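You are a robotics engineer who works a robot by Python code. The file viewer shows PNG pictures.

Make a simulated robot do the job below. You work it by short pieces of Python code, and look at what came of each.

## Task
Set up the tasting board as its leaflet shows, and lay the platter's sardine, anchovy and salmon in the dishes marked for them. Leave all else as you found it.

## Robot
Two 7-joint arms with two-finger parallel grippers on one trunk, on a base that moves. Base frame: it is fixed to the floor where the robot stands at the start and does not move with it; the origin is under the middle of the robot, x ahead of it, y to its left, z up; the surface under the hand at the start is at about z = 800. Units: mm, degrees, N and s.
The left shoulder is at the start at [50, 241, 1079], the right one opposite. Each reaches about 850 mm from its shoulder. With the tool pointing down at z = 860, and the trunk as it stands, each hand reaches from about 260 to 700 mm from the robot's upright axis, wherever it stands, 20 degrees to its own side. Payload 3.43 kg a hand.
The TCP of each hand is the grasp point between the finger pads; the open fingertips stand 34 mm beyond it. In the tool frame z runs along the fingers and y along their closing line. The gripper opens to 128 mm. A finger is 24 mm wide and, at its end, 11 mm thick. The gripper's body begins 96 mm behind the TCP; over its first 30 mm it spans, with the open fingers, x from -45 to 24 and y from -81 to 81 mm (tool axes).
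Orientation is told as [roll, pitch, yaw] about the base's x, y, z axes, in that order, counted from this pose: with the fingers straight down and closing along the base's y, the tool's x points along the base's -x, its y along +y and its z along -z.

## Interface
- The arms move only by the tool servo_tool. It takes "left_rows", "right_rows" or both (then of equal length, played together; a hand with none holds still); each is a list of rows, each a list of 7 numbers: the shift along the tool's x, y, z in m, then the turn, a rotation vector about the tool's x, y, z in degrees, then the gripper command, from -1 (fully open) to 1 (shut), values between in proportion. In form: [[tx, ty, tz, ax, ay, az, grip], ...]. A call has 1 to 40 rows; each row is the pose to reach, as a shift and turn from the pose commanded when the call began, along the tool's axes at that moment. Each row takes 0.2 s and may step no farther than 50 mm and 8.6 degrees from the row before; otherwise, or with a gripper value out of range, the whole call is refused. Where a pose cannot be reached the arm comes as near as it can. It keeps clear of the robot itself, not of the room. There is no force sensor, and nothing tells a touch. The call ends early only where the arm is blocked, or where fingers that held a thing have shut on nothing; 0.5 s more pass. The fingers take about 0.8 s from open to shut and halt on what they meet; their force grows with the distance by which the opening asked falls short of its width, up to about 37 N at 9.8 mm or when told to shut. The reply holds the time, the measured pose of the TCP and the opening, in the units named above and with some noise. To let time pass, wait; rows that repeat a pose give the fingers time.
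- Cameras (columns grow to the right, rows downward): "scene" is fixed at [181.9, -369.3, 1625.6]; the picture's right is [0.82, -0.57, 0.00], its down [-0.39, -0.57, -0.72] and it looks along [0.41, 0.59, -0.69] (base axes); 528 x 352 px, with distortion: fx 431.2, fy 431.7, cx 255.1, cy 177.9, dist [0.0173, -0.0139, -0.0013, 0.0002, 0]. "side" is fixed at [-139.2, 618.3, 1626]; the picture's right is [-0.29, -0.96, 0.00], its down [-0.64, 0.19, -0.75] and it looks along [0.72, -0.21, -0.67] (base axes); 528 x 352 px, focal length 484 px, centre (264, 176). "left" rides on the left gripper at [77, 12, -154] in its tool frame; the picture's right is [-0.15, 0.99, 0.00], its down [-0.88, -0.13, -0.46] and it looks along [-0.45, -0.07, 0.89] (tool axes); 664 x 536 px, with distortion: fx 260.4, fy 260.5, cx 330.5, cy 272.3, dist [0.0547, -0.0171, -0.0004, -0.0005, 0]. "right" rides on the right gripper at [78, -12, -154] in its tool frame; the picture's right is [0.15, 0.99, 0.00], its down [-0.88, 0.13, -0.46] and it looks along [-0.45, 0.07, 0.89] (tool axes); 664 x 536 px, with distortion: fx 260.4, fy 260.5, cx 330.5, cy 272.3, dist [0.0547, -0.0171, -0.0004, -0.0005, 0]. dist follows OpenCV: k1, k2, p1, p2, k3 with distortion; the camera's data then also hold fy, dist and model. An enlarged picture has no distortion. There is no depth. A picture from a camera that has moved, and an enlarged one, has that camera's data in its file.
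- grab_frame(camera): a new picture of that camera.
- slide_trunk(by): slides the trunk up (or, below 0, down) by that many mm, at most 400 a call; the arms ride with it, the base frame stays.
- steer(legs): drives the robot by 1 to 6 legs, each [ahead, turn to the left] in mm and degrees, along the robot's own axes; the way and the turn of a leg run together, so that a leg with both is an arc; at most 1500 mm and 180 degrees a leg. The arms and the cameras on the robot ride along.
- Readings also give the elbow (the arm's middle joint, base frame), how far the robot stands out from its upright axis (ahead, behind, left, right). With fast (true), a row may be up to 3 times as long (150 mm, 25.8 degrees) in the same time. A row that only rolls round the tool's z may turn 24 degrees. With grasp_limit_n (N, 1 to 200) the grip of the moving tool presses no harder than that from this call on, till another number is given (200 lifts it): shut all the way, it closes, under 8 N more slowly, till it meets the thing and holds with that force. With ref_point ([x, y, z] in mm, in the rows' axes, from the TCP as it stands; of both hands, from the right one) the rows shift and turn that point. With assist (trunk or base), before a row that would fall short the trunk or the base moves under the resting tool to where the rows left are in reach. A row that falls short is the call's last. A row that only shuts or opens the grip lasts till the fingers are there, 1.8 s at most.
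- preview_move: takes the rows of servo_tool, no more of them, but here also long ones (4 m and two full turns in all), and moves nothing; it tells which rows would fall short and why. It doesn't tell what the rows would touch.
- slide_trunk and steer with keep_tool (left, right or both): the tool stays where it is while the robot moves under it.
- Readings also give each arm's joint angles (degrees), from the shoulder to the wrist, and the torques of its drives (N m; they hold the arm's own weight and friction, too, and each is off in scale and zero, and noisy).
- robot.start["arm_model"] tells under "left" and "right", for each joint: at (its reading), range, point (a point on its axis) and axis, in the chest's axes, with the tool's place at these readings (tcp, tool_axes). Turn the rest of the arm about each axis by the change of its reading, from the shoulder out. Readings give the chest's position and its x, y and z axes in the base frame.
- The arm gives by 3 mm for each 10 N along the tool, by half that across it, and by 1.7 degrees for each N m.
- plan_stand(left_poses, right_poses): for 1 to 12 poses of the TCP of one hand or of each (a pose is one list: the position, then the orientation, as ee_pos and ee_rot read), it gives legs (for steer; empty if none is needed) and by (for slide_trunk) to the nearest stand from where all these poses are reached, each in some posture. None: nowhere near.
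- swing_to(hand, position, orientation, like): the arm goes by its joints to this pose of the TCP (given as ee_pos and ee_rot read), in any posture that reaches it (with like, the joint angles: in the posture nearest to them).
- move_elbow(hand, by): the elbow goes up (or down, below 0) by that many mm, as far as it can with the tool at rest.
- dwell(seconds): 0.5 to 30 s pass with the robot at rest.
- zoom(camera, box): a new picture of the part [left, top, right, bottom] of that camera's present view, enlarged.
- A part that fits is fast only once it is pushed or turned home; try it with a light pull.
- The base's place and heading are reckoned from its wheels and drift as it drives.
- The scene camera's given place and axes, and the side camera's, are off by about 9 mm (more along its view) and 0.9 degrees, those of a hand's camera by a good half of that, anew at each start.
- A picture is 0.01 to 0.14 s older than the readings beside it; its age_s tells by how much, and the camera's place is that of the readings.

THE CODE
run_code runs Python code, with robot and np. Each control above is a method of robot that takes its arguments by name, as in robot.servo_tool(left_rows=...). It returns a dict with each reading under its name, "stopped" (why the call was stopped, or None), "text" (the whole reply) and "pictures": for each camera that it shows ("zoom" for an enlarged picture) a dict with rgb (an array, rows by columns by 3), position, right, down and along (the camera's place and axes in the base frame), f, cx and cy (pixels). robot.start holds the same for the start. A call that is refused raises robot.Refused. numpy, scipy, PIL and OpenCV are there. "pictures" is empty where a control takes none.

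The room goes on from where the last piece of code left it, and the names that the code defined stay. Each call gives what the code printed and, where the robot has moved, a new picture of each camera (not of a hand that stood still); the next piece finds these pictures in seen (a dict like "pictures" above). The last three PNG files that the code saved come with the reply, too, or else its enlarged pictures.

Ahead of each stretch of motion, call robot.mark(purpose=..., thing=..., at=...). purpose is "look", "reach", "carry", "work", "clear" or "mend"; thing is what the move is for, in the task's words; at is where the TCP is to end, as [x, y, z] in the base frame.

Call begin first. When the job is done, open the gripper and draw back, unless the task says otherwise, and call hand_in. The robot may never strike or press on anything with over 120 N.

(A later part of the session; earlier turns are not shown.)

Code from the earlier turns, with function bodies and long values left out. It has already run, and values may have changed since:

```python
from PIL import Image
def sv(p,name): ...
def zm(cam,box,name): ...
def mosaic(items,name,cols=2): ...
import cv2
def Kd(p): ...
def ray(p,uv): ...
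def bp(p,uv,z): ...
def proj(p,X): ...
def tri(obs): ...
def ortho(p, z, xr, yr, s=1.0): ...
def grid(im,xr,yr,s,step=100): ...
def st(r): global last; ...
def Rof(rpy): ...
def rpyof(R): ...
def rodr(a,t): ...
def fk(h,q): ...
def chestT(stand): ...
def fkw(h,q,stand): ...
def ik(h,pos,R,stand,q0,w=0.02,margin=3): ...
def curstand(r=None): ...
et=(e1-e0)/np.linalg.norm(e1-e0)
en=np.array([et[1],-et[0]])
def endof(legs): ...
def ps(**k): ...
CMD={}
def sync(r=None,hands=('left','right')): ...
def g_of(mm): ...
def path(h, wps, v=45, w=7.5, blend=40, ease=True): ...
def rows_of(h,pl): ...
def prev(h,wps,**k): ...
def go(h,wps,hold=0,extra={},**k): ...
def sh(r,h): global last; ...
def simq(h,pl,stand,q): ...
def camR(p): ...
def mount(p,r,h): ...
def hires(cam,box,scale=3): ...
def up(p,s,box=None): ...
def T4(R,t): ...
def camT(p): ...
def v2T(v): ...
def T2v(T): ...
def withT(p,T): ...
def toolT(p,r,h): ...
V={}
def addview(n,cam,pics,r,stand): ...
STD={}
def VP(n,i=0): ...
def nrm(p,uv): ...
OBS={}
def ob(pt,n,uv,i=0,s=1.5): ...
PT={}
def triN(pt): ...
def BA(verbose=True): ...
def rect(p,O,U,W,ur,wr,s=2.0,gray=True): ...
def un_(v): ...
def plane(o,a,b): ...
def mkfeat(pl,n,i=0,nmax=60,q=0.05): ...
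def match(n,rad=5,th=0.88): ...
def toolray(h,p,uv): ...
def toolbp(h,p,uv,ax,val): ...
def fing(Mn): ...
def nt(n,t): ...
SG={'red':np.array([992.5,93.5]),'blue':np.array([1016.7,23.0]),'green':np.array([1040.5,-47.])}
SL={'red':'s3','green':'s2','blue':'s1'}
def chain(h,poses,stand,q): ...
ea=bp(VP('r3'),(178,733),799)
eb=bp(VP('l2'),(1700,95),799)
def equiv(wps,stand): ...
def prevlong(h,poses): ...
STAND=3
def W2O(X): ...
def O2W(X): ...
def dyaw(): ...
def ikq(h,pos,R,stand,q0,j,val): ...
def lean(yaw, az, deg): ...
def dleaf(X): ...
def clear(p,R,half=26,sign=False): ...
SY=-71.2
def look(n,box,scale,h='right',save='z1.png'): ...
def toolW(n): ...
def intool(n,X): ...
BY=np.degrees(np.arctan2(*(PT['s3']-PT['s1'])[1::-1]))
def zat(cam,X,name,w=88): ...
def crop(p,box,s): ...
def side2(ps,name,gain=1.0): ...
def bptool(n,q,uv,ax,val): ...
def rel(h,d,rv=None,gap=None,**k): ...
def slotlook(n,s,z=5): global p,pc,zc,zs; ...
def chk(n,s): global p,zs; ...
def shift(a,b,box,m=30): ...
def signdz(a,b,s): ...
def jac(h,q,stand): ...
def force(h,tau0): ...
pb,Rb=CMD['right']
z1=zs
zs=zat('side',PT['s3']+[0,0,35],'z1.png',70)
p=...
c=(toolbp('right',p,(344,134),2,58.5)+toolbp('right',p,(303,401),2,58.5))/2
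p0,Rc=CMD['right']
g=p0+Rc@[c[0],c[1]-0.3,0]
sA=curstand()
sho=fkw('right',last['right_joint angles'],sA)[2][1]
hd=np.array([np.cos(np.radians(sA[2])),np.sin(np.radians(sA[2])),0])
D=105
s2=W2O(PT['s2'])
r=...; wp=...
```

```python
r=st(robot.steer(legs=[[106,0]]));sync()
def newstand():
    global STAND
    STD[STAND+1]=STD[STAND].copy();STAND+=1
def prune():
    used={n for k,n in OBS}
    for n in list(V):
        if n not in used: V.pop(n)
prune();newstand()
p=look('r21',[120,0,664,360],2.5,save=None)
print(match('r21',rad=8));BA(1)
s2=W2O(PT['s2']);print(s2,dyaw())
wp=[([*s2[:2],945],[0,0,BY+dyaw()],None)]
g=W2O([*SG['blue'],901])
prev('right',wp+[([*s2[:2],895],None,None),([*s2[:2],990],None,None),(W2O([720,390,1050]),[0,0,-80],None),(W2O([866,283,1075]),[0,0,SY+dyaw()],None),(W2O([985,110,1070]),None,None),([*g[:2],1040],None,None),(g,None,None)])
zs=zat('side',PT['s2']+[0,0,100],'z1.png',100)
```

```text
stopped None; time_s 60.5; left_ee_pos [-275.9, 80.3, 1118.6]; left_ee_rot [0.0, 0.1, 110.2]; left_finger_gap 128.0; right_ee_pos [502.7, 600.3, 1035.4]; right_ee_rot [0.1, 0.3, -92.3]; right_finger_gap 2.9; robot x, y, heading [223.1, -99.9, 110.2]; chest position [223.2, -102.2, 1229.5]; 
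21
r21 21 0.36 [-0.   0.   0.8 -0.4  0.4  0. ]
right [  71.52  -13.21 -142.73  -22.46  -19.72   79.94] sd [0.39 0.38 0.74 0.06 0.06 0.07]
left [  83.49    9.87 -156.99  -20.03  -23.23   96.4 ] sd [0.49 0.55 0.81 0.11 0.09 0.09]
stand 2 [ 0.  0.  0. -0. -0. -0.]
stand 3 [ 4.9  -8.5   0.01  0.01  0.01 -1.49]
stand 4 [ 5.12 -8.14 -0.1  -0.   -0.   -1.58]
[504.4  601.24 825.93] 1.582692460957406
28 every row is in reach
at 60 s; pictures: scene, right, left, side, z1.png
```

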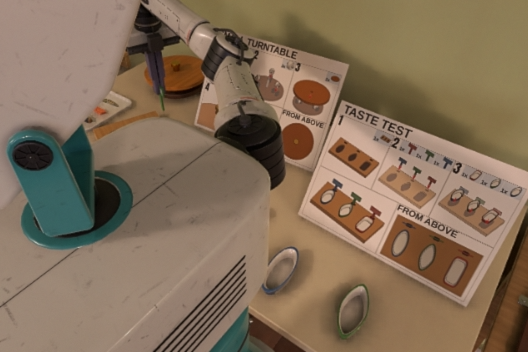

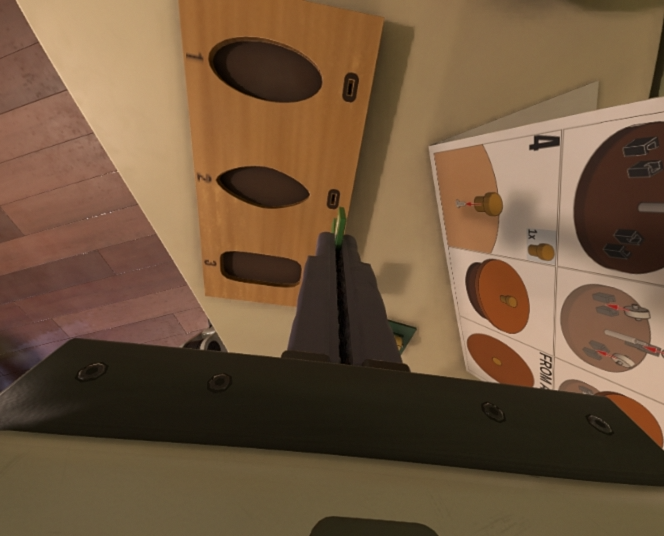

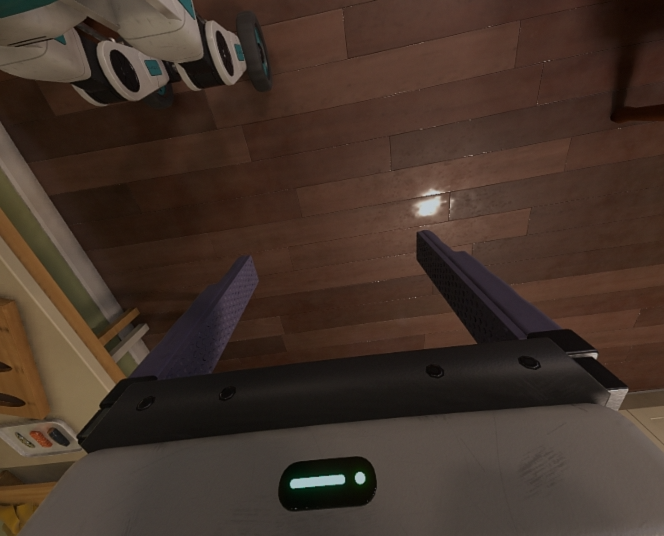

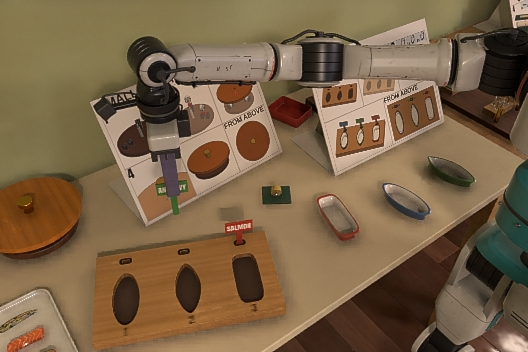

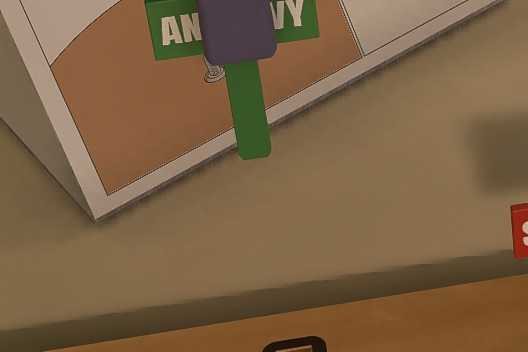

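```python
print([bptool('r21',zs,uv,1,-2) for uv in[(242,160),(268,157)]])
r=go('right',[([s2[0]-0.6,s2[1],925],[0,0,BY+dyaw()],None)],v=30)
slotlook('r22','s2')
```

```text
[array([ 6.52, -2.  , 93.71]), array([-2.97, -2.  , 94.19])]
right t 62.6 stop None pos [506.1, 600.6, 924.6] rot [0.0, -0.1, -92.7] gap 2.9 err [ 2.3  -0.64 -0.4 ] 
  q [69.1, 45.6, -55.8, 42.9, -113.5, 91.9, 15.4] tau [13.32, 3.58, 3.76, 2.05, 0.31, -0.11, 0.45] elbow [554.1, 303.1, 1160.3] chest [223.1, -101.8, 1229.5]
(560, 480, 3)
at 63 s; pictures: scene, right, side, z1.png
```

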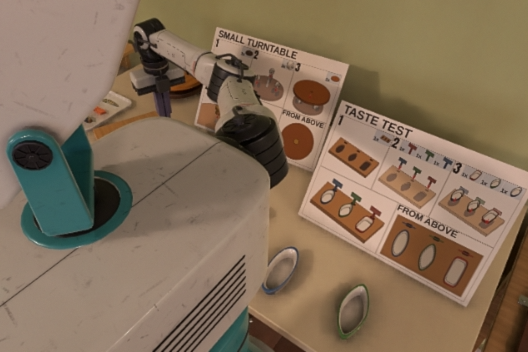

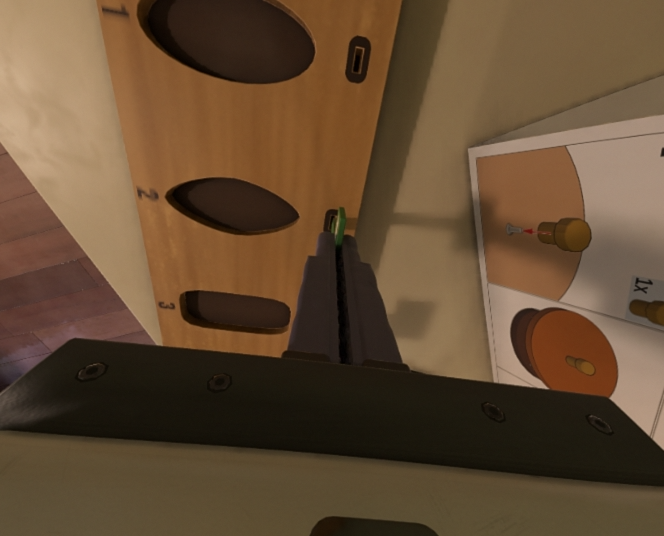

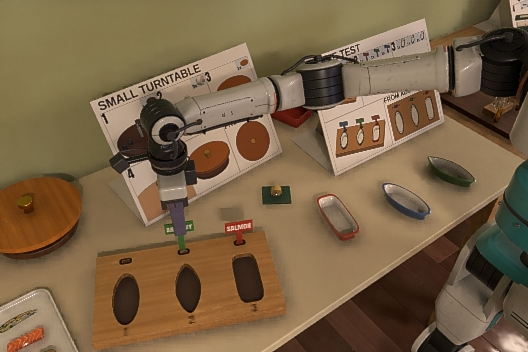

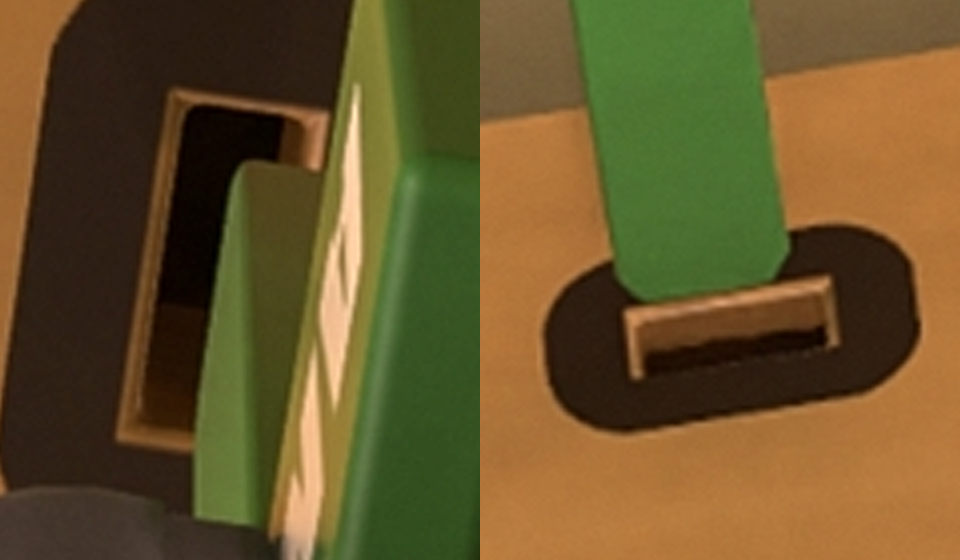

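```python
def offset(n,tipH,tipS,tipS2,slotH,slotS):
    # tipH: tip near-front corner (hand crop); tipS,tipS2: tip's bottom corners (side crop); slotH: near-front & far-front outer corners; slotS: the same two in side crop
    f=lambda uv:(uv[0]-480,uv[1])
    t,e=tri([(pc,tipH),(zc,f(tipS))]);t=intool(n,t);t2=bptool(n,zc,f(tipS2),1,t[1]);t1=bptool(n,zc,f(tipS),1,t[1])
    ss=[intool(n,tri([(pc,a),(zc,f(b))])[0]) for a,b in zip(slotH,slotS)]
    sx=[bptool(n,zc,f(b),1,s[1])[0] for b,s in zip(slotS,ss)]
    d=np.array([np.mean(sx)-(t1[0]+t2[0])/2,(ss[0][1]+ss[1][1])/2+1.1-t[1],(ss[0][2]+ss[1][2])/2-t[2]])
    print('tip',t,t2,'slot',ss,'d',d);return d
d=offset('r22',(233,162),(641,302),(769,286),[(168,89),(116,442)],[(632,381),(841,346)])
r=rel('right',[d[0],d[1],d[2]-2.2],v=5)
slotlook('r23','s2')
```

```text
tip [ 6.05 -2.18 92.79] [-3.05 -2.18 93.12] slot [array([ 7.34, -4.95, 97.62]), array([-7.16, -4.91, 97.66])] d [-1.44 -1.64  4.85]
right t 63.2 stop None pos [504.6, 599.7, 921.7] rot [0.0, -0.1, -92.7] gap 2.9 err [ 2.51 -0.17 -0.65] 
  q [68.7, 45.6, -55.8, 43.2, -113.5, 91.6, 15.6] tau [13.0, 3.52, 3.45, 1.26, 0.3, -0.23, 0.39] elbow [554.4, 304.6, 1154.9] chest [221.9, -101.9, 1229.3]
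(560, 480, 3)
at 63 s; pictures: scene, side, z1.png
```

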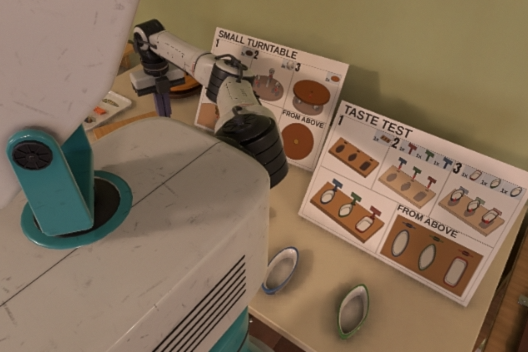

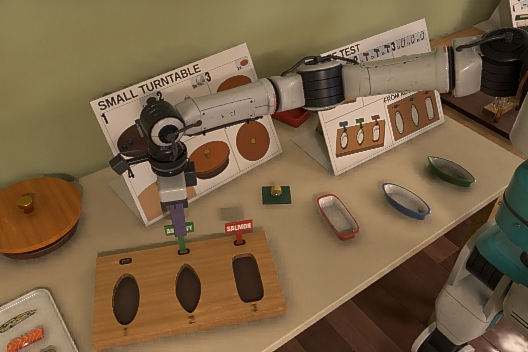

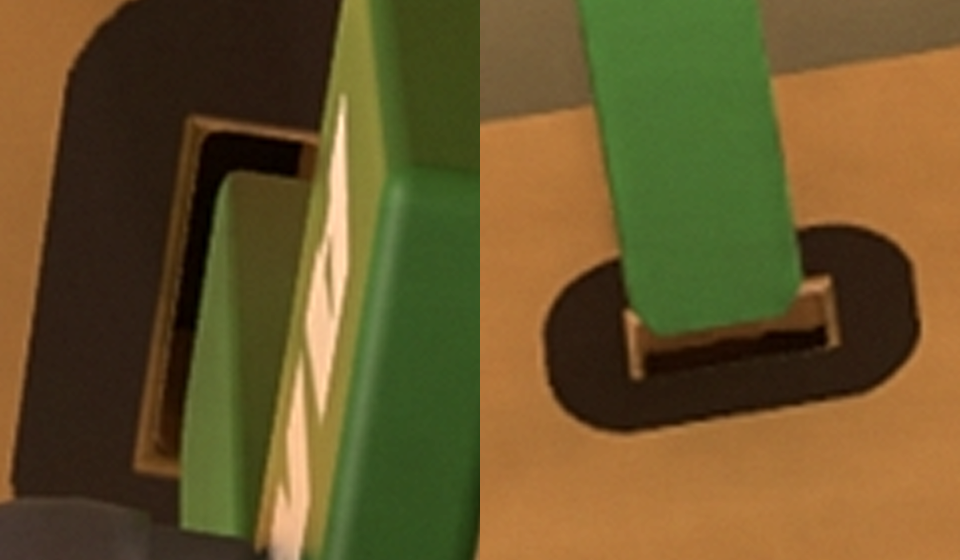

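```python
d=offset('r23',(220,173),(654,336),(783,318),[(186,117),(134,471)],[(632,381),(841,346)])
tau0=np.array(last['right_joint torques'])
p0,Rc=CMD['right'];pa=p0+Rc@[d[0],d[1],1.0];pb=pa.copy();pb[2]=896.5
robot.mark(purpose='work',thing='green ANCHOVY sign into slot 2',at=[float(pb[0]),float(pb[1]),901])
r=go('right',[(pa,None,None),(pb,None,None)],v=4,blend=0)
print('force',force('right',tau0))
chk('r24','s2')
```

```text
tip [ 6.3  -2.3  93.52] [-2.48 -2.3  93.97] slot [array([ 7.96, -3.93, 95.77]), array([-6.51, -3.87, 95.8 ])] d [-0.87 -0.5   2.26]
right t 65.1 stop None pos [503.3, 597.8, 901.5] rot [0.0, 0.2, -92.8] gap 2.9 err [ 1.75 -1.23  5.  ] 
  q [66.7, 45.0, -56.0, 42.5, -113.5, 89.0, 15.6] tau [9.0, 1.93, 1.8, 0.31, 0.63, -0.31, 0.4] elbow [553.6, 302.7, 1150.1] chest [221.6, -103.4, 1229.9]
force [-0.96  0.22 -8.44]
slot in tool [ 2.6   0.92 75.31]
at 65 s; pictures: scene, right, side, z1.png
```

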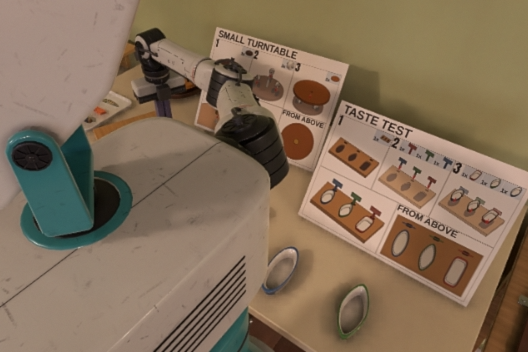

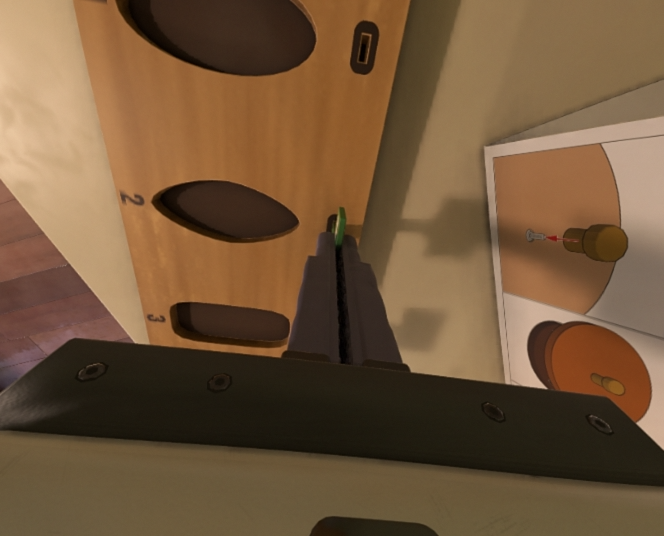

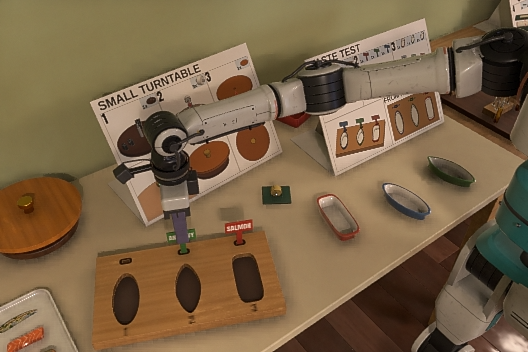

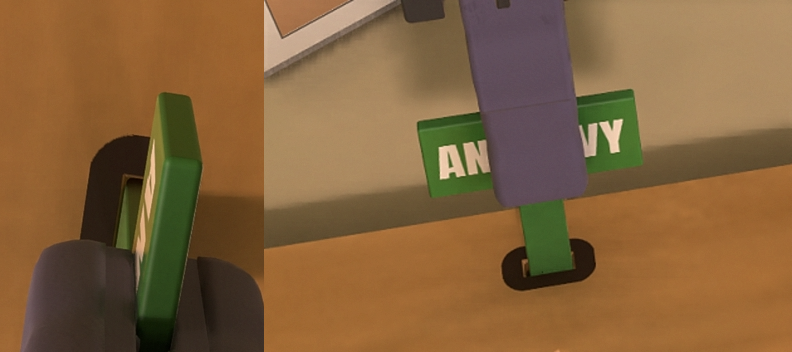

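```python
robot.mark(purpose='clear',thing='green ANCHOVY sign',at=[float(pb[0]),float(pb[1]),960])
r=go('right',[([pb[0],pb[1],900.5],None,30)],hold=3)
g=W2O([*SG['blue'],901])
wp=[([pb[0],pb[1],1000],None,None),(W2O([720,390,1055]),[0,0,-80],None),(W2O([866,283,1075]),[0,0,SY+dyaw()],None),(W2O([985,110,1070]),None,None),([*g[:2],1040],None,None),([*g[:2],950],None,None)]
print([round(clear(a,b,26)) for a,b,_ in path('right',wp,v=42)])
r=prev('right',wp+[(g,None,None)],v=42)
if 'every row' in r['text'] and last['right_finger_gap']>25:
    robot.mark(purpose='reach',thing='blue SARDINE sign',at=g.tolist())
    r=go('right',wp,v=42)
    p=look('r25',[270,170,400,300],4)
    print(proj(p,[[*(SG['blue']+s*28.6*et),891.5] for s in(1,-1)]))
```

```text
right t 66.1 stop None pos [502.9, 597.5, 897.6] rot [-0.2, -0.2, -92.8] gap 29.9 err [ 1.35 -1.53 -2.9 ] 
  q [66.9, 44.7, -56.0, 41.6, -113.3, 89.1, 15.1] tau [13.14, 3.65, 3.44, 1.21, 0.19, -0.29, 0.45] elbow [548.4, 300.8, 1147.7] chest [222.1, -102.4, 1229.9]
[135, 152, 167, 166, 157, 148, 140, 131, 122, 112, 99, 84, 69, 52, 46, 57, 68, 79, 90, 93, 92, 78, 54, 47, 51]
26 every row is in reach
right t 71.6 stop None pos [1017.0, 46.4, 948.9] rot [0.0, -0.1, -69.8] gap 29.9 err [-1.61 -0.11 -1.1 ] 
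  q [89.2, 127.1, -104.0, 39.6, -78.6, 81.1, -88.5] tau [-7.32, 1.16, 3.71, -1.69, 0.21, -0.17, 0.51] elbow [731.4, -42.4, 1228.9] chest [222.0, -102.5, 1230.4]
[[361.3  142.12]
 [317.3  407.99]]
at 72 s; pictures: scene, right, side, z1.png
```

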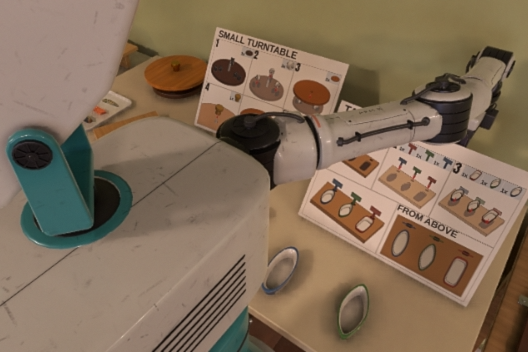

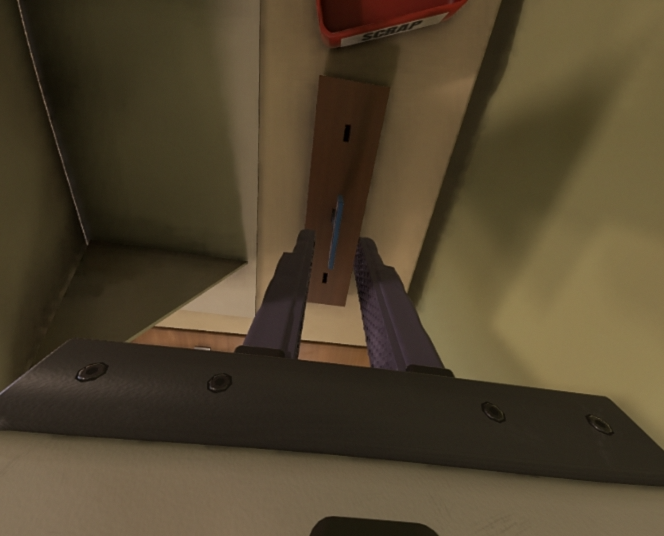

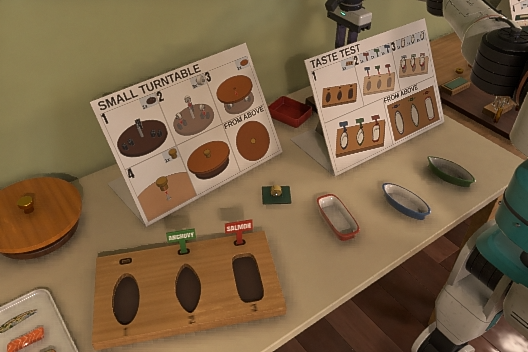

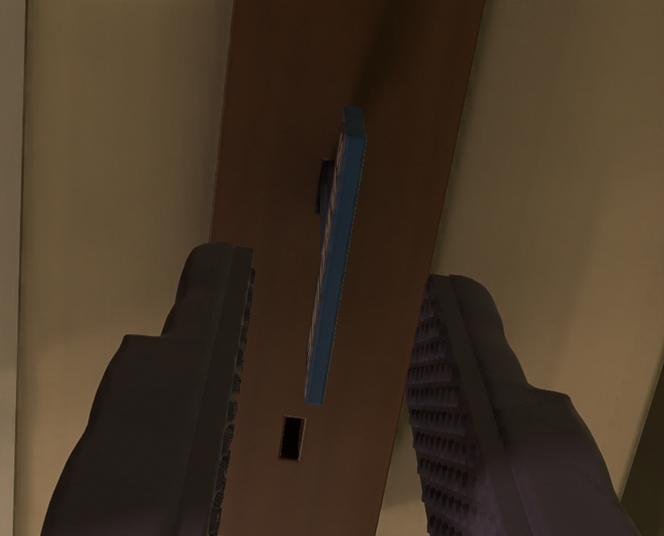

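```python
c=(toolbp('right',p,(355,137),2,57.5)+toolbp('right',p,(314,404),2,57.5))/2;print(c)
p0,Rc=CMD['right'];g=p0+Rc@[c[0]+0.5,c[1]-0.5,0];g[2]=901.5
r=go('right',[(g,None,22)],v=25)
r=go('right',[(None,None,0)],hold=1)
pl=robot.grab_frame(camera='left')['pictures']['left']
print('furniture',bp(pl,(613,118),0),'wall',bp(pl,(640,390),0))
cw=O2W(last['chest position']);hw=last['robot x, y, heading'][2]-dyaw();print('now n,t',en@cw[:2],et@cw[:2],hw)
D=400-et@cw[:2];cf=cw[:2]+D*np.array([np.cos(np.radians(hw)),np.sin(np.radians(hw))]);sF=[*cf,25,1230];print(D,sF,'edge dist',np.cross(un_((eb-ea)[:2].tolist()+[0]),np.r_[cf,799]-ea)[2])
q=chain('right',[([529,710,1010],[0,0,-94]),([529,710,900],[0,0,-94]),([527,240,950],[0,0,180]),([527,240,850],[0,0,180]),([430,476,850],[0,0,176]),([600,-112,950],[0,0,205]),([600,-112,850],[0,0,205]),([439,596,850],[0,0,176]),([535,62,850],[0,0,200]),([447,716,850],[0,0,176])],sF,np.array([85,0,-70,45,-100,100,-10.]))
q=chain('left',[([370,890,950],[0,0,-70]),([370,890,840],[0,0,-70]),([447,716,850],[0,0,-4]),([475,925,840],[0,0,-70]),([439,596,850],[0,0,-4]),([430,476,850],[0,0,-4])],sF,np.array(last['left_joint angles']))
```

```text
[-0.07  0.44 57.5 ]
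right t 72.5 stop None pos [1017.4, 46.8, 901.3] rot [0.0, -0.1, -69.8] gap 21.9 err [-1.  -0.1 -0.2] 
  q [97.6, 125.2, -112.4, 35.2, -79.4, 77.1, -90.4] tau [-7.08, -1.23, 3.38, -1.6, 0.22, -0.16, 0.52] elbow [734.8, -33.7, 1198.2] chest [222.0, -102.5, 1230.4]
right t 73.5 stop None pos [1017.5, 46.9, 901.2] rot [0.0, -0.1, -69.8] gap 2.9 err [-0.9  0.  -0.3] 
  q [97.6, 125.2, -112.4, 35.2, -79.4, 77.1, -90.4] tau [-6.63, -2.05, 3.16, -1.81, 0.24, -0.14, 0.47] elbow [734.8, -33.7, 1198.2] chest [222.1, -102.4, 1230.4]
furniture [-1378.15  -286.72     0.  ] wall [-2631.99  1090.59     0.  ]
now n,t 173.59729337731048 -170.04924217199502 108.6173075390426
570.049242171995 [np.float64(36.93183321297656), np.float64(434.73096891496516), 25, 1230] edge dist 239.85622965964768
[ 529  710 1010] [0, 0, -94] [  86.   -9.  -75.   41. -105.   97.  -12.] e 0.0 elb [ 428.  428. 1213.] d 585
[529 710 900] [0, 0, -94] [  76.  -11.  -79.   36. -109.   87.  -15.] e 0.0 elb [ 416.  433. 1161.] d 593
[527 240 950] [0, 0, 180] [ 59.  82. -65. 119. -97.  87.  61.] e 0.1 elb [ 366.  -13. 1205.] d 346
[527 240 850] [0, 0, 180] [  50.   77.  -73.  113. -107.   73.   62.] e 0.0 elb [ 375.   -2. 1178.] d 372
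[430 476 850] [0, 0, 176] [  55.   36.  -77.  113. -119.   92.  101.] e 0.0 elb [ 451.  176. 1084.] d 372
[ 600 -112  950] [0, 0, 205] [ 58.  95. -72.  61. -81.  79. -34.] e 0.1 elb [ 312.  -46. 1240.] d 545
[ 600 -112  850] [0, 0, 205] [ 50.  88. -81.  54. -71.  64. -38.] e 0.0 elb [ 339.  -31. 1211.] d 562
[439 596 850] [0, 0, 176] [  62.   15.  -81.   89. -117.   91.  100.] e 0.1 elb [ 455.  296. 1090.] d 463
[535  62 850] [0, 0, 200] [ 53.  97. -84. 101. -92.  59.  10.] e 0.0 elb [ 303.  -49. 1242.] d 418
[447 716 850] [0, 0, 176] [  68.   -9.  -82.   53. -114.   85.   90.] e 0.1 elb [ 410.  419. 1118.] d 565
[370 890 950] [0, 0, -70] [-63. 141.  41.  93. 112. -60. -55.] e 0.0 elb [ 110.  938. 1330.] d 447
[370 890 840] [0, 0, -70] [-63. 144.  23. 100. 111. -34. -54.] e 48.5 elb [ 120.  933. 1330.] d 424
[447 716 850] [0, 0, -4] [-63. 144.  38. 113.  97. -34.  36.] e 129.4 elb [ 122.  931. 1333.] d 371
[475 925 840] [0, 0, -70] [-63. 144.  27.  91. 117. -33. -63.] e 121.0 elb [ 121.  933. 1330.] d 456
[439 596 850] [0, 0, -4] [-63. 144.  44. 123.  91. -32.  50.] e 178.9 elb [ 123.  930. 1335.] d 328
[430 476 850] [0, 0, -4] [-63. 144.  48. 130.  88. -30.  60.] e 243.5 elb [ 124.  929. 1336.] d 294
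at 74 s; pictures: scene, right, side
```

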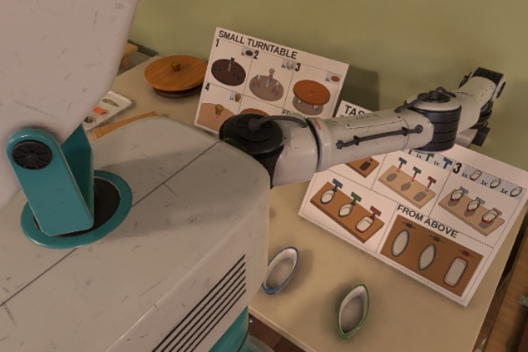

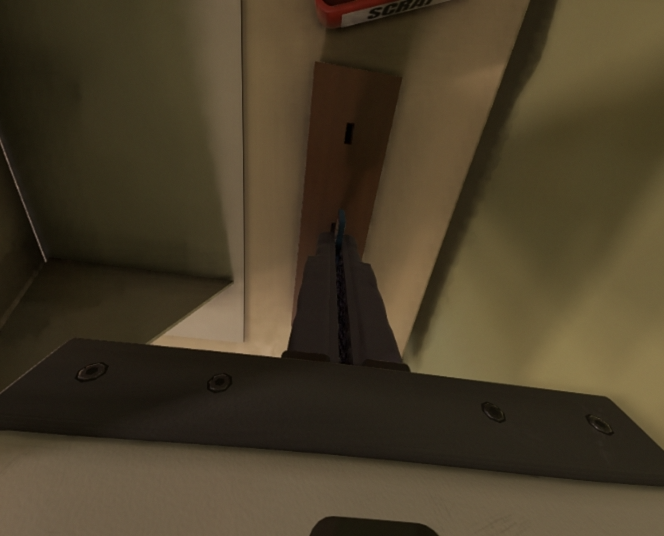

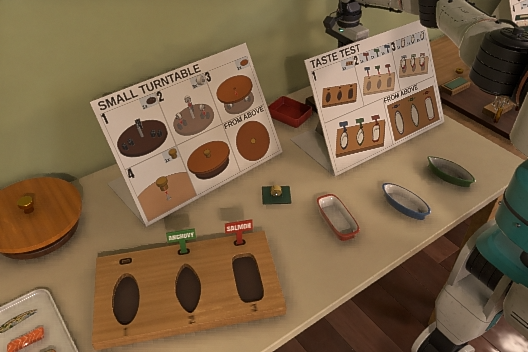

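```python
D=575;cf=cw[:2]+D*np.array([np.cos(np.radians(hw)),np.sin(np.radians(hw))]);sF=[*cf,27,1230.4]
(pk,Rk),=equiv([([*(PT['s1'][:2]-[8,12]),1030],[0,0,BY])],sF);print(pk,rpyof(Rk))
robot.mark(purpose='carry',thing='blue SARDINE sign',at=[*map(float,W2O(PT['s1'])[:2]),901])
wp=[([*g[:2],1000],None,None),(W2O([*SG['blue'],1070]),None,None),(W2O([985,110,1080]),None,None),(W2O([862,275,1085]),[0,0,-68],None),(W2O([720,385,1075]),[0,0,-62],None),(W2O([360,450,1050]),[0,0,-36],None),(pk,Rk,None)]
print([round(clear(a,b,13,True)) for a,b,_ in path('right',wp,v=44)])
r=prev('right',wp,v=44)
if 'every row' in r['text']:
    r=go('right',[([*g[:2],935],None,None)],v=14)
    r=go('right',wp,v=44)
```

```text
[  23.29  410.31 1030.  ] [  0.     0.   -10.93]
[64, 48, 57, 88, 110, 112, 107, 96, 83, 69, 57, 53, 61, 86, 102, 122, 149, 178, 207, 236, 264, 293, 323, 353, 387, 424, 462, 500, 539, 574, 610, 638, 653]
33 every row is in reach
right t 74.8 stop None pos [1018.9, 45.9, 936.0] rot [0.0, -0.1, -69.8] gap 2.9 err [ 0.5 -1.   1. ] 
  q [91.1, 126.2, -106.8, 37.8, -77.9, 79.8, -89.4] tau [-7.21, 0.62, 3.52, -1.83, 0.27, -0.08, 0.46] elbow [733.2, -41.9, 1221.9] chest [222.1, -102.4, 1230.4]
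right t 81.5 stop None pos [24.1, 410.6, 1030.5] rot [-0.1, 0.2, -10.9] gap 2.9 err [0.81 0.29 0.5 ] 
  q [87.7, 0.1, -77.6, 55.2, -99.0, 98.6, -4.9] tau [15.38, 0.95, 5.32, 0.24, 0.21, -0.27, 0.51] elbow [308.6, 311.2, 1223.9] chest [221.7, -103.3, 1232.3]
at 82 s; pictures: scene, right, side
```

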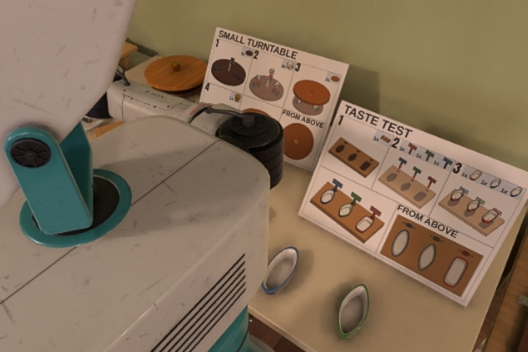

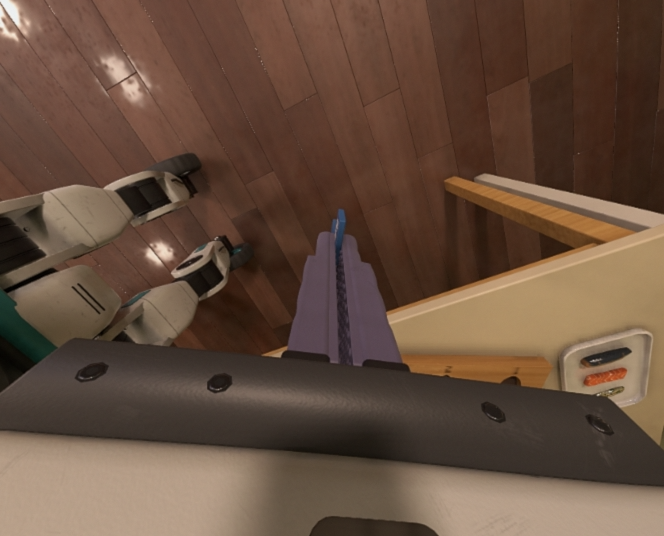

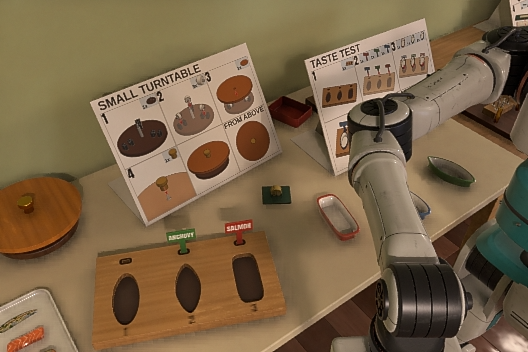

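```python
V['side']['pics'].append(hires('side',[0,215,300,352],5))
pl=VP('l2');
print('bench corner',tri([(pl,(1785,218)),(VP('l1'),(652,352))]),[bp(pl,(1785,218),z) for z in(850,880,910)])
sc=VP('scene',2)
for z in(850,880,910): print(z,[round(et@bp(pl,uv,z)[:2]) for uv in[(1785,218),(1640,600)]],[round(et@bp(sc,uv,z)[:2]) for uv in[(138,47),(30,103)]])
X=bp(pl,(1785,218),880);print('radius of bench corner',np.linalg.norm(X[:2]-cf))
sv(crop(VP('scene',2),[0,20,160,140],4),'z1.png')
```

```text
bench corner (array([168.55, 938.76, 878.52]), [5.275656782914008, 5.275656782914045]) [array([160.7 , 971.77, 850.  ]), array([164.83, 942.78, 880.  ]), array([168.96, 913.79, 910.  ])]
850 [869, 876] [881, 862]
880 [840, 846] [831, 813]
910 [812, 817] [780, 763]
radius of bench corner 519.7406452313455
at 82 s; pictures: z1.png
```

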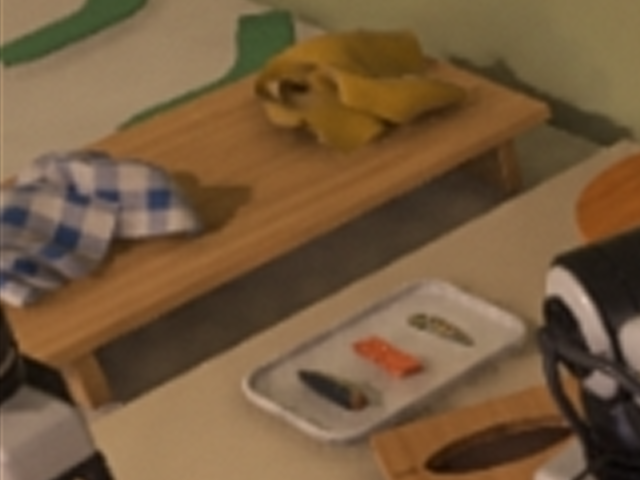

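```python
r=st(robot.steer(legs=[[578,0],[0,-81.5]]));sync()
prune();newstand()
p=look('r26',[60,0,664,360],2.5,save=None)
addview('l26','left',[hires('left',[0,100,664,400],3)],last,STAND)
print(match('r26',rad=16),match('l26',rad=16));BA(False);print(match('r26',rad=5),match('l26',rad=5));BA(2)
s1=W2O(PT['s1']);print(s1,dyaw(),O2W(last['chest position']))
prev('right',[([*s1[:2],945],[0,0,BY+dyaw()],None),([*s1[:2],895],None,None)])
zs=zat('side',PT['s1']+[0,0,100],'z1.png',110)
```

```text
stopped None; time_s 88.4; left_ee_pos [140.7, 952.5, 1117.6]; left_ee_rot [0.0, 0.1, 28.1]; left_finger_gap 128.0; right_ee_pos [509.4, 699.2, 1031.1]; right_ee_rot [-0.1, 0.0, -93.0]; right_finger_gap 2.9; robot x, y, heading [28.2, 432.5, 27.9]; chest position [26.3, 435.1, 1232.4]; 
17 23
18 23
r26 18 0.32 [-0.4 -0.  -0.  -0.4  0.2 -0.5]
l26 23 0.59 [-0.2  0.3  0.1 -0.7  0.3  0.2]
right [  71.4   -13.26 -142.66  -22.46  -19.69   79.92] sd [0.38 0.37 0.72 0.05 0.06 0.07]
left [  83.36    9.8  -157.    -20.03  -23.19   96.41] sd [0.45 0.5  0.78 0.09 0.07 0.08]
stand 3 [ 4.89 -8.44  0.    0.01  0.01 -1.5 ]
stand 4 [ 4.99 -8.06 -0.1  -0.   -0.   -1.59]
stand 5 [ 2.61  4.48 -0.01  0.    0.   -0.85]
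[518.74 706.92 826.53] 0.8476396939161812 [  32.43  445.05 1232.41]
5 every row is in reach
at 88 s; pictures: scene, right, left, side, z1.png
```

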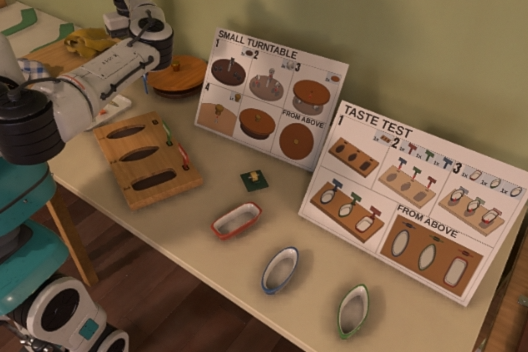

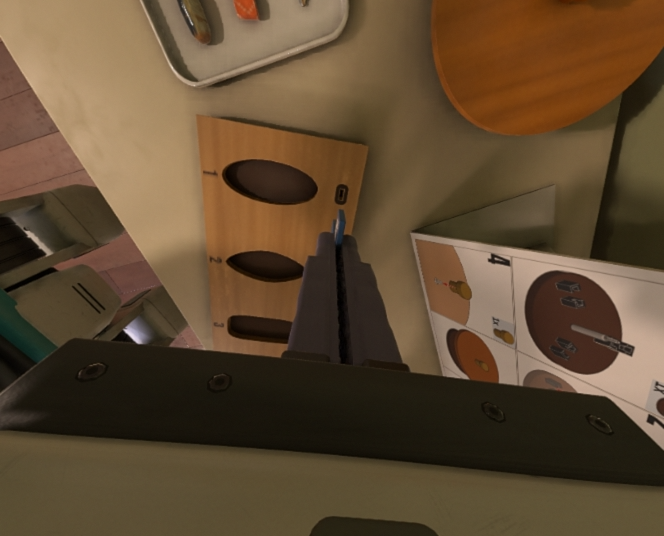

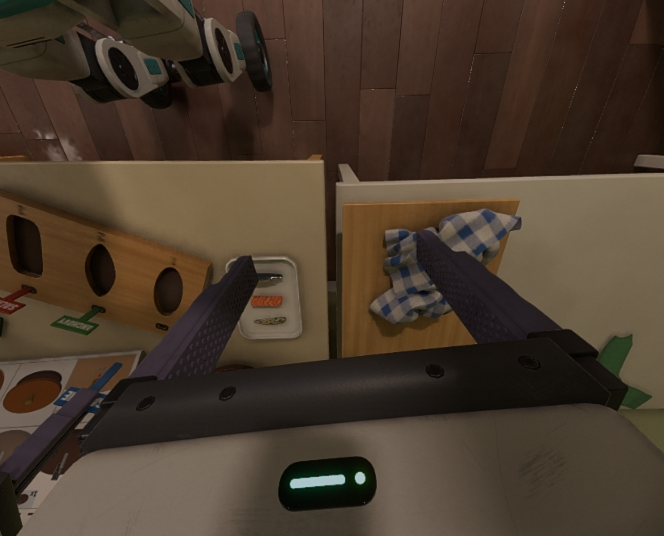

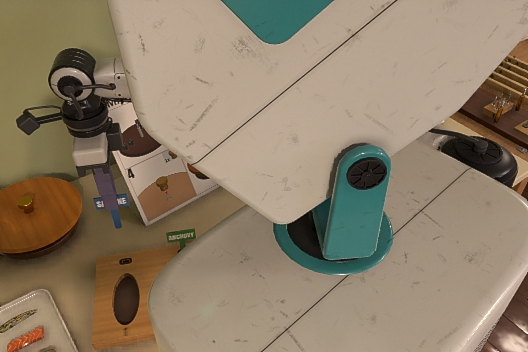

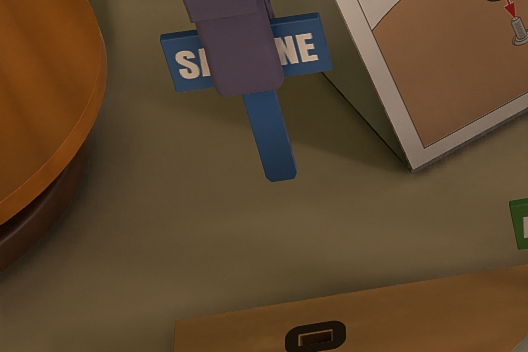

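```python
V['scene']['pics'].append(hires('scene',[85,100,385,345],5))
print([bptool('r26',zs,uv,1,-2) for uv in[(271,182),(294,179)]])
r=go('right',[([s1[0]-0.6,s1[1]-0.5,975],[0,0,BY+dyaw()],None),([s1[0]-0.6,s1[1]-0.5,925],None,None)],v=30)
slotlook('r27','s1')
```

```text
[array([ 4.26, -2.  , 94.24]), array([-4.59, -2.  , 94.56])]
right t 90.4 stop None pos [519.2, 706.4, 925.0] rot [-0.1, 0.0, -93.1] gap 2.9 err [ 1.06 -0.02  0.  ] 
  q [78.9, -2.6, -82.7, 47.7, -103.3, 88.2, -9.2] tau [15.02, -0.76, 4.17, 0.75, 0.16, -0.27, 0.48] elbow [437.9, 416.8, 1173.0] chest [26.5, 435.0, 1232.4]
(560, 480, 3)
at 90 s; pictures: scene, right, side, z1.png
```

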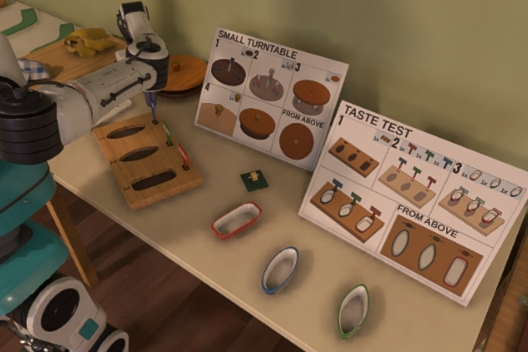

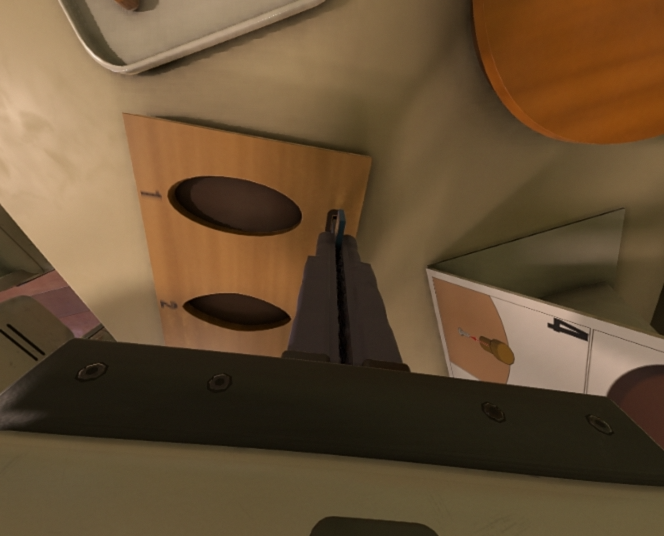

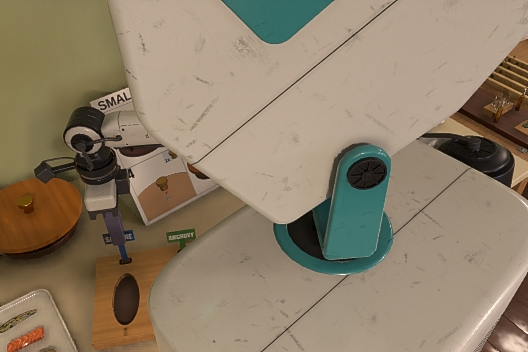

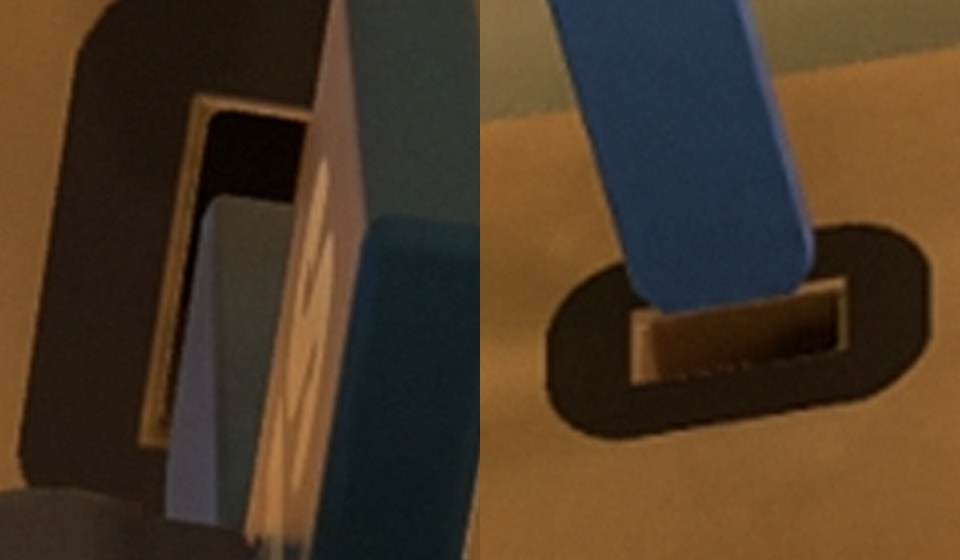

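```python
d=offset('r27',(208,197),(663,315),(790,296),[(194,94),(138,445)],[(631,387),(849,349)])
tau0=np.array(last['right_joint torques'])
if abs(d[0])<1.6 and abs(d[1])<0.7:
    p0,Rc=CMD['right'];pa=p0+Rc@[d[0],d[1],3.0];pb=pa.copy();pb[2]=897
    robot.mark(purpose='work',thing='blue SARDINE sign into slot 1',at=[float(pb[0]),float(pb[1]),901])
    r=go('right',[(pa,None,None),(pb,None,None)],v=4,blend=0)
    print('force',force('right',tau0))
    chk('r28','s1')
```

```text
tip [ 4.37 -2.   94.29] [-4.3  -2.   94.33] slot [array([ 7.2 , -3.09, 99.6 ]), array([-7.34, -3.15, 99.48])] d [ 0.08 -0.02  5.25]
right t 92.4 stop None pos [516.8, 705.3, 901.8] rot [-0.1, 0.0, -93.1] gap 2.9 err [-1.33 -1.2   4.8 ] 
  q [76.8, -3.5, -83.8, 45.5, -104.2, 85.8, -10.2] tau [10.34, -0.63, 1.66, -0.41, 0.14, -0.51, 0.42] elbow [432.0, 419.1, 1159.5] chest [25.6, 434.4, 1232.4]
force [  0.81   1.28 -10.43]
slot in tool [ 0.95  1.25 75.64]
at 92 s; pictures: scene, right, side, z1.png
```

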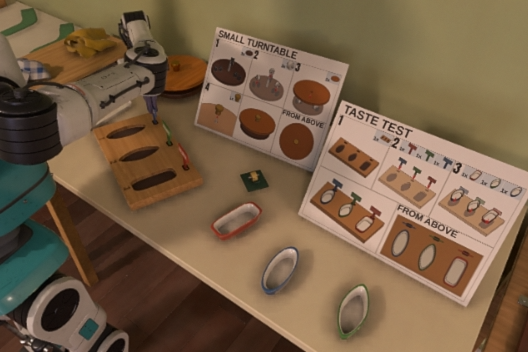

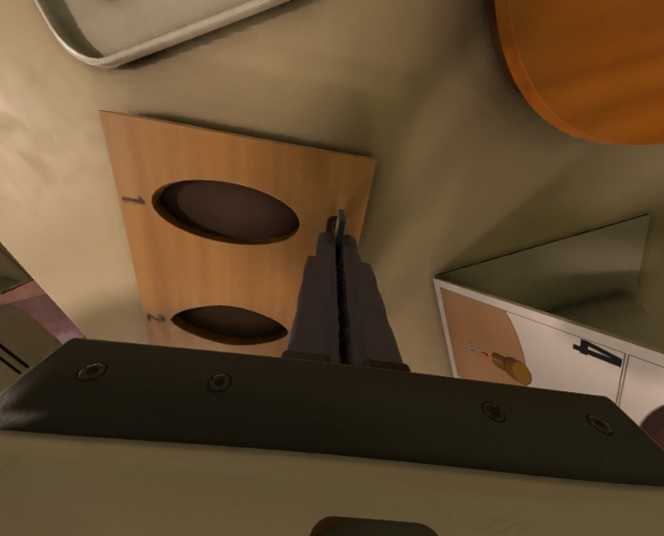

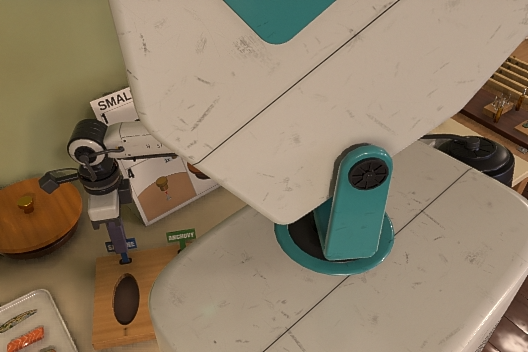

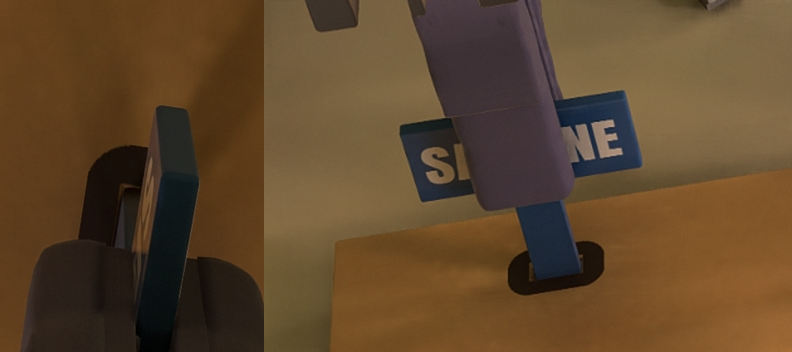

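```python
def top(p,c,yaw,z,L=80,Wd=45,s=3,marks=True):
    # up = +long axis, left = +y side
    a=np.radians(yaw);F=np.array([np.cos(a),np.sin(a),0]);Lf=np.array([-np.sin(a),np.cos(a),0])
    im,ok=rect(p,np.array([c[0],c[1],z],float),-Lf,-F,(-Wd,Wd),(-L,L),s=s,gray=False)
    im=np.clip(im*1.35,0,255).astype('uint8')
    if marks:
        for k in range(-int(L//10),int(L//10)+1): cv2.line(im,(int(Wd*s)-2,int((L+10*k)*s)),(int(Wd*s)+2,int((L+10*k)*s)),(0,255,255),1)
        for k in range(-int(Wd//10),int(Wd//10)+1): cv2.line(im,(int((Wd+10*k)*s),int(L*s)-2),(int((Wd+10*k)*s),int(L*s)+2),(0,255,255),1)
    return im
print('green tips',tri([(VP('r5'),(129,460)),(VP('r3'),(278,490))]),tri([(VP('r5'),(332,645)),(VP('r3'),(522,603)),(VP('scene'),(703,852))]))
DI={'red':[527,242,0],'blue':[533,66,20],'green':[597,-108,25]}
PK={}
bf=np.array([np.cos(np.radians(BY+90)),np.sin(np.radians(BY+90))])
for c in SL: PK[c]=[*(PT[SL[c]][:2]-bf*84),BY+90]
Image.fromarray(np.hstack([top(v,DI[c],DI[c][2],832) for c in DI for v in(VP('r5'),VP('scene',3))])).save('z1.png')
Image.fromarray(np.hstack([top(v,PK[c],PK[c][2],826) for c in DI for v in(VP('r21'),VP('side',3))])).save('z2.png')
```

```text
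green tips (array([ 538.3 , -131.03,  828.84]), [0.24224011876323798, 0.242240118763285]) (array([657.14, -72.55, 827.44]), [0.7879033449350813, 1.4665330070376943, 0.7586119341930854])
at 92 s; pictures: z1.png, z2.png
```

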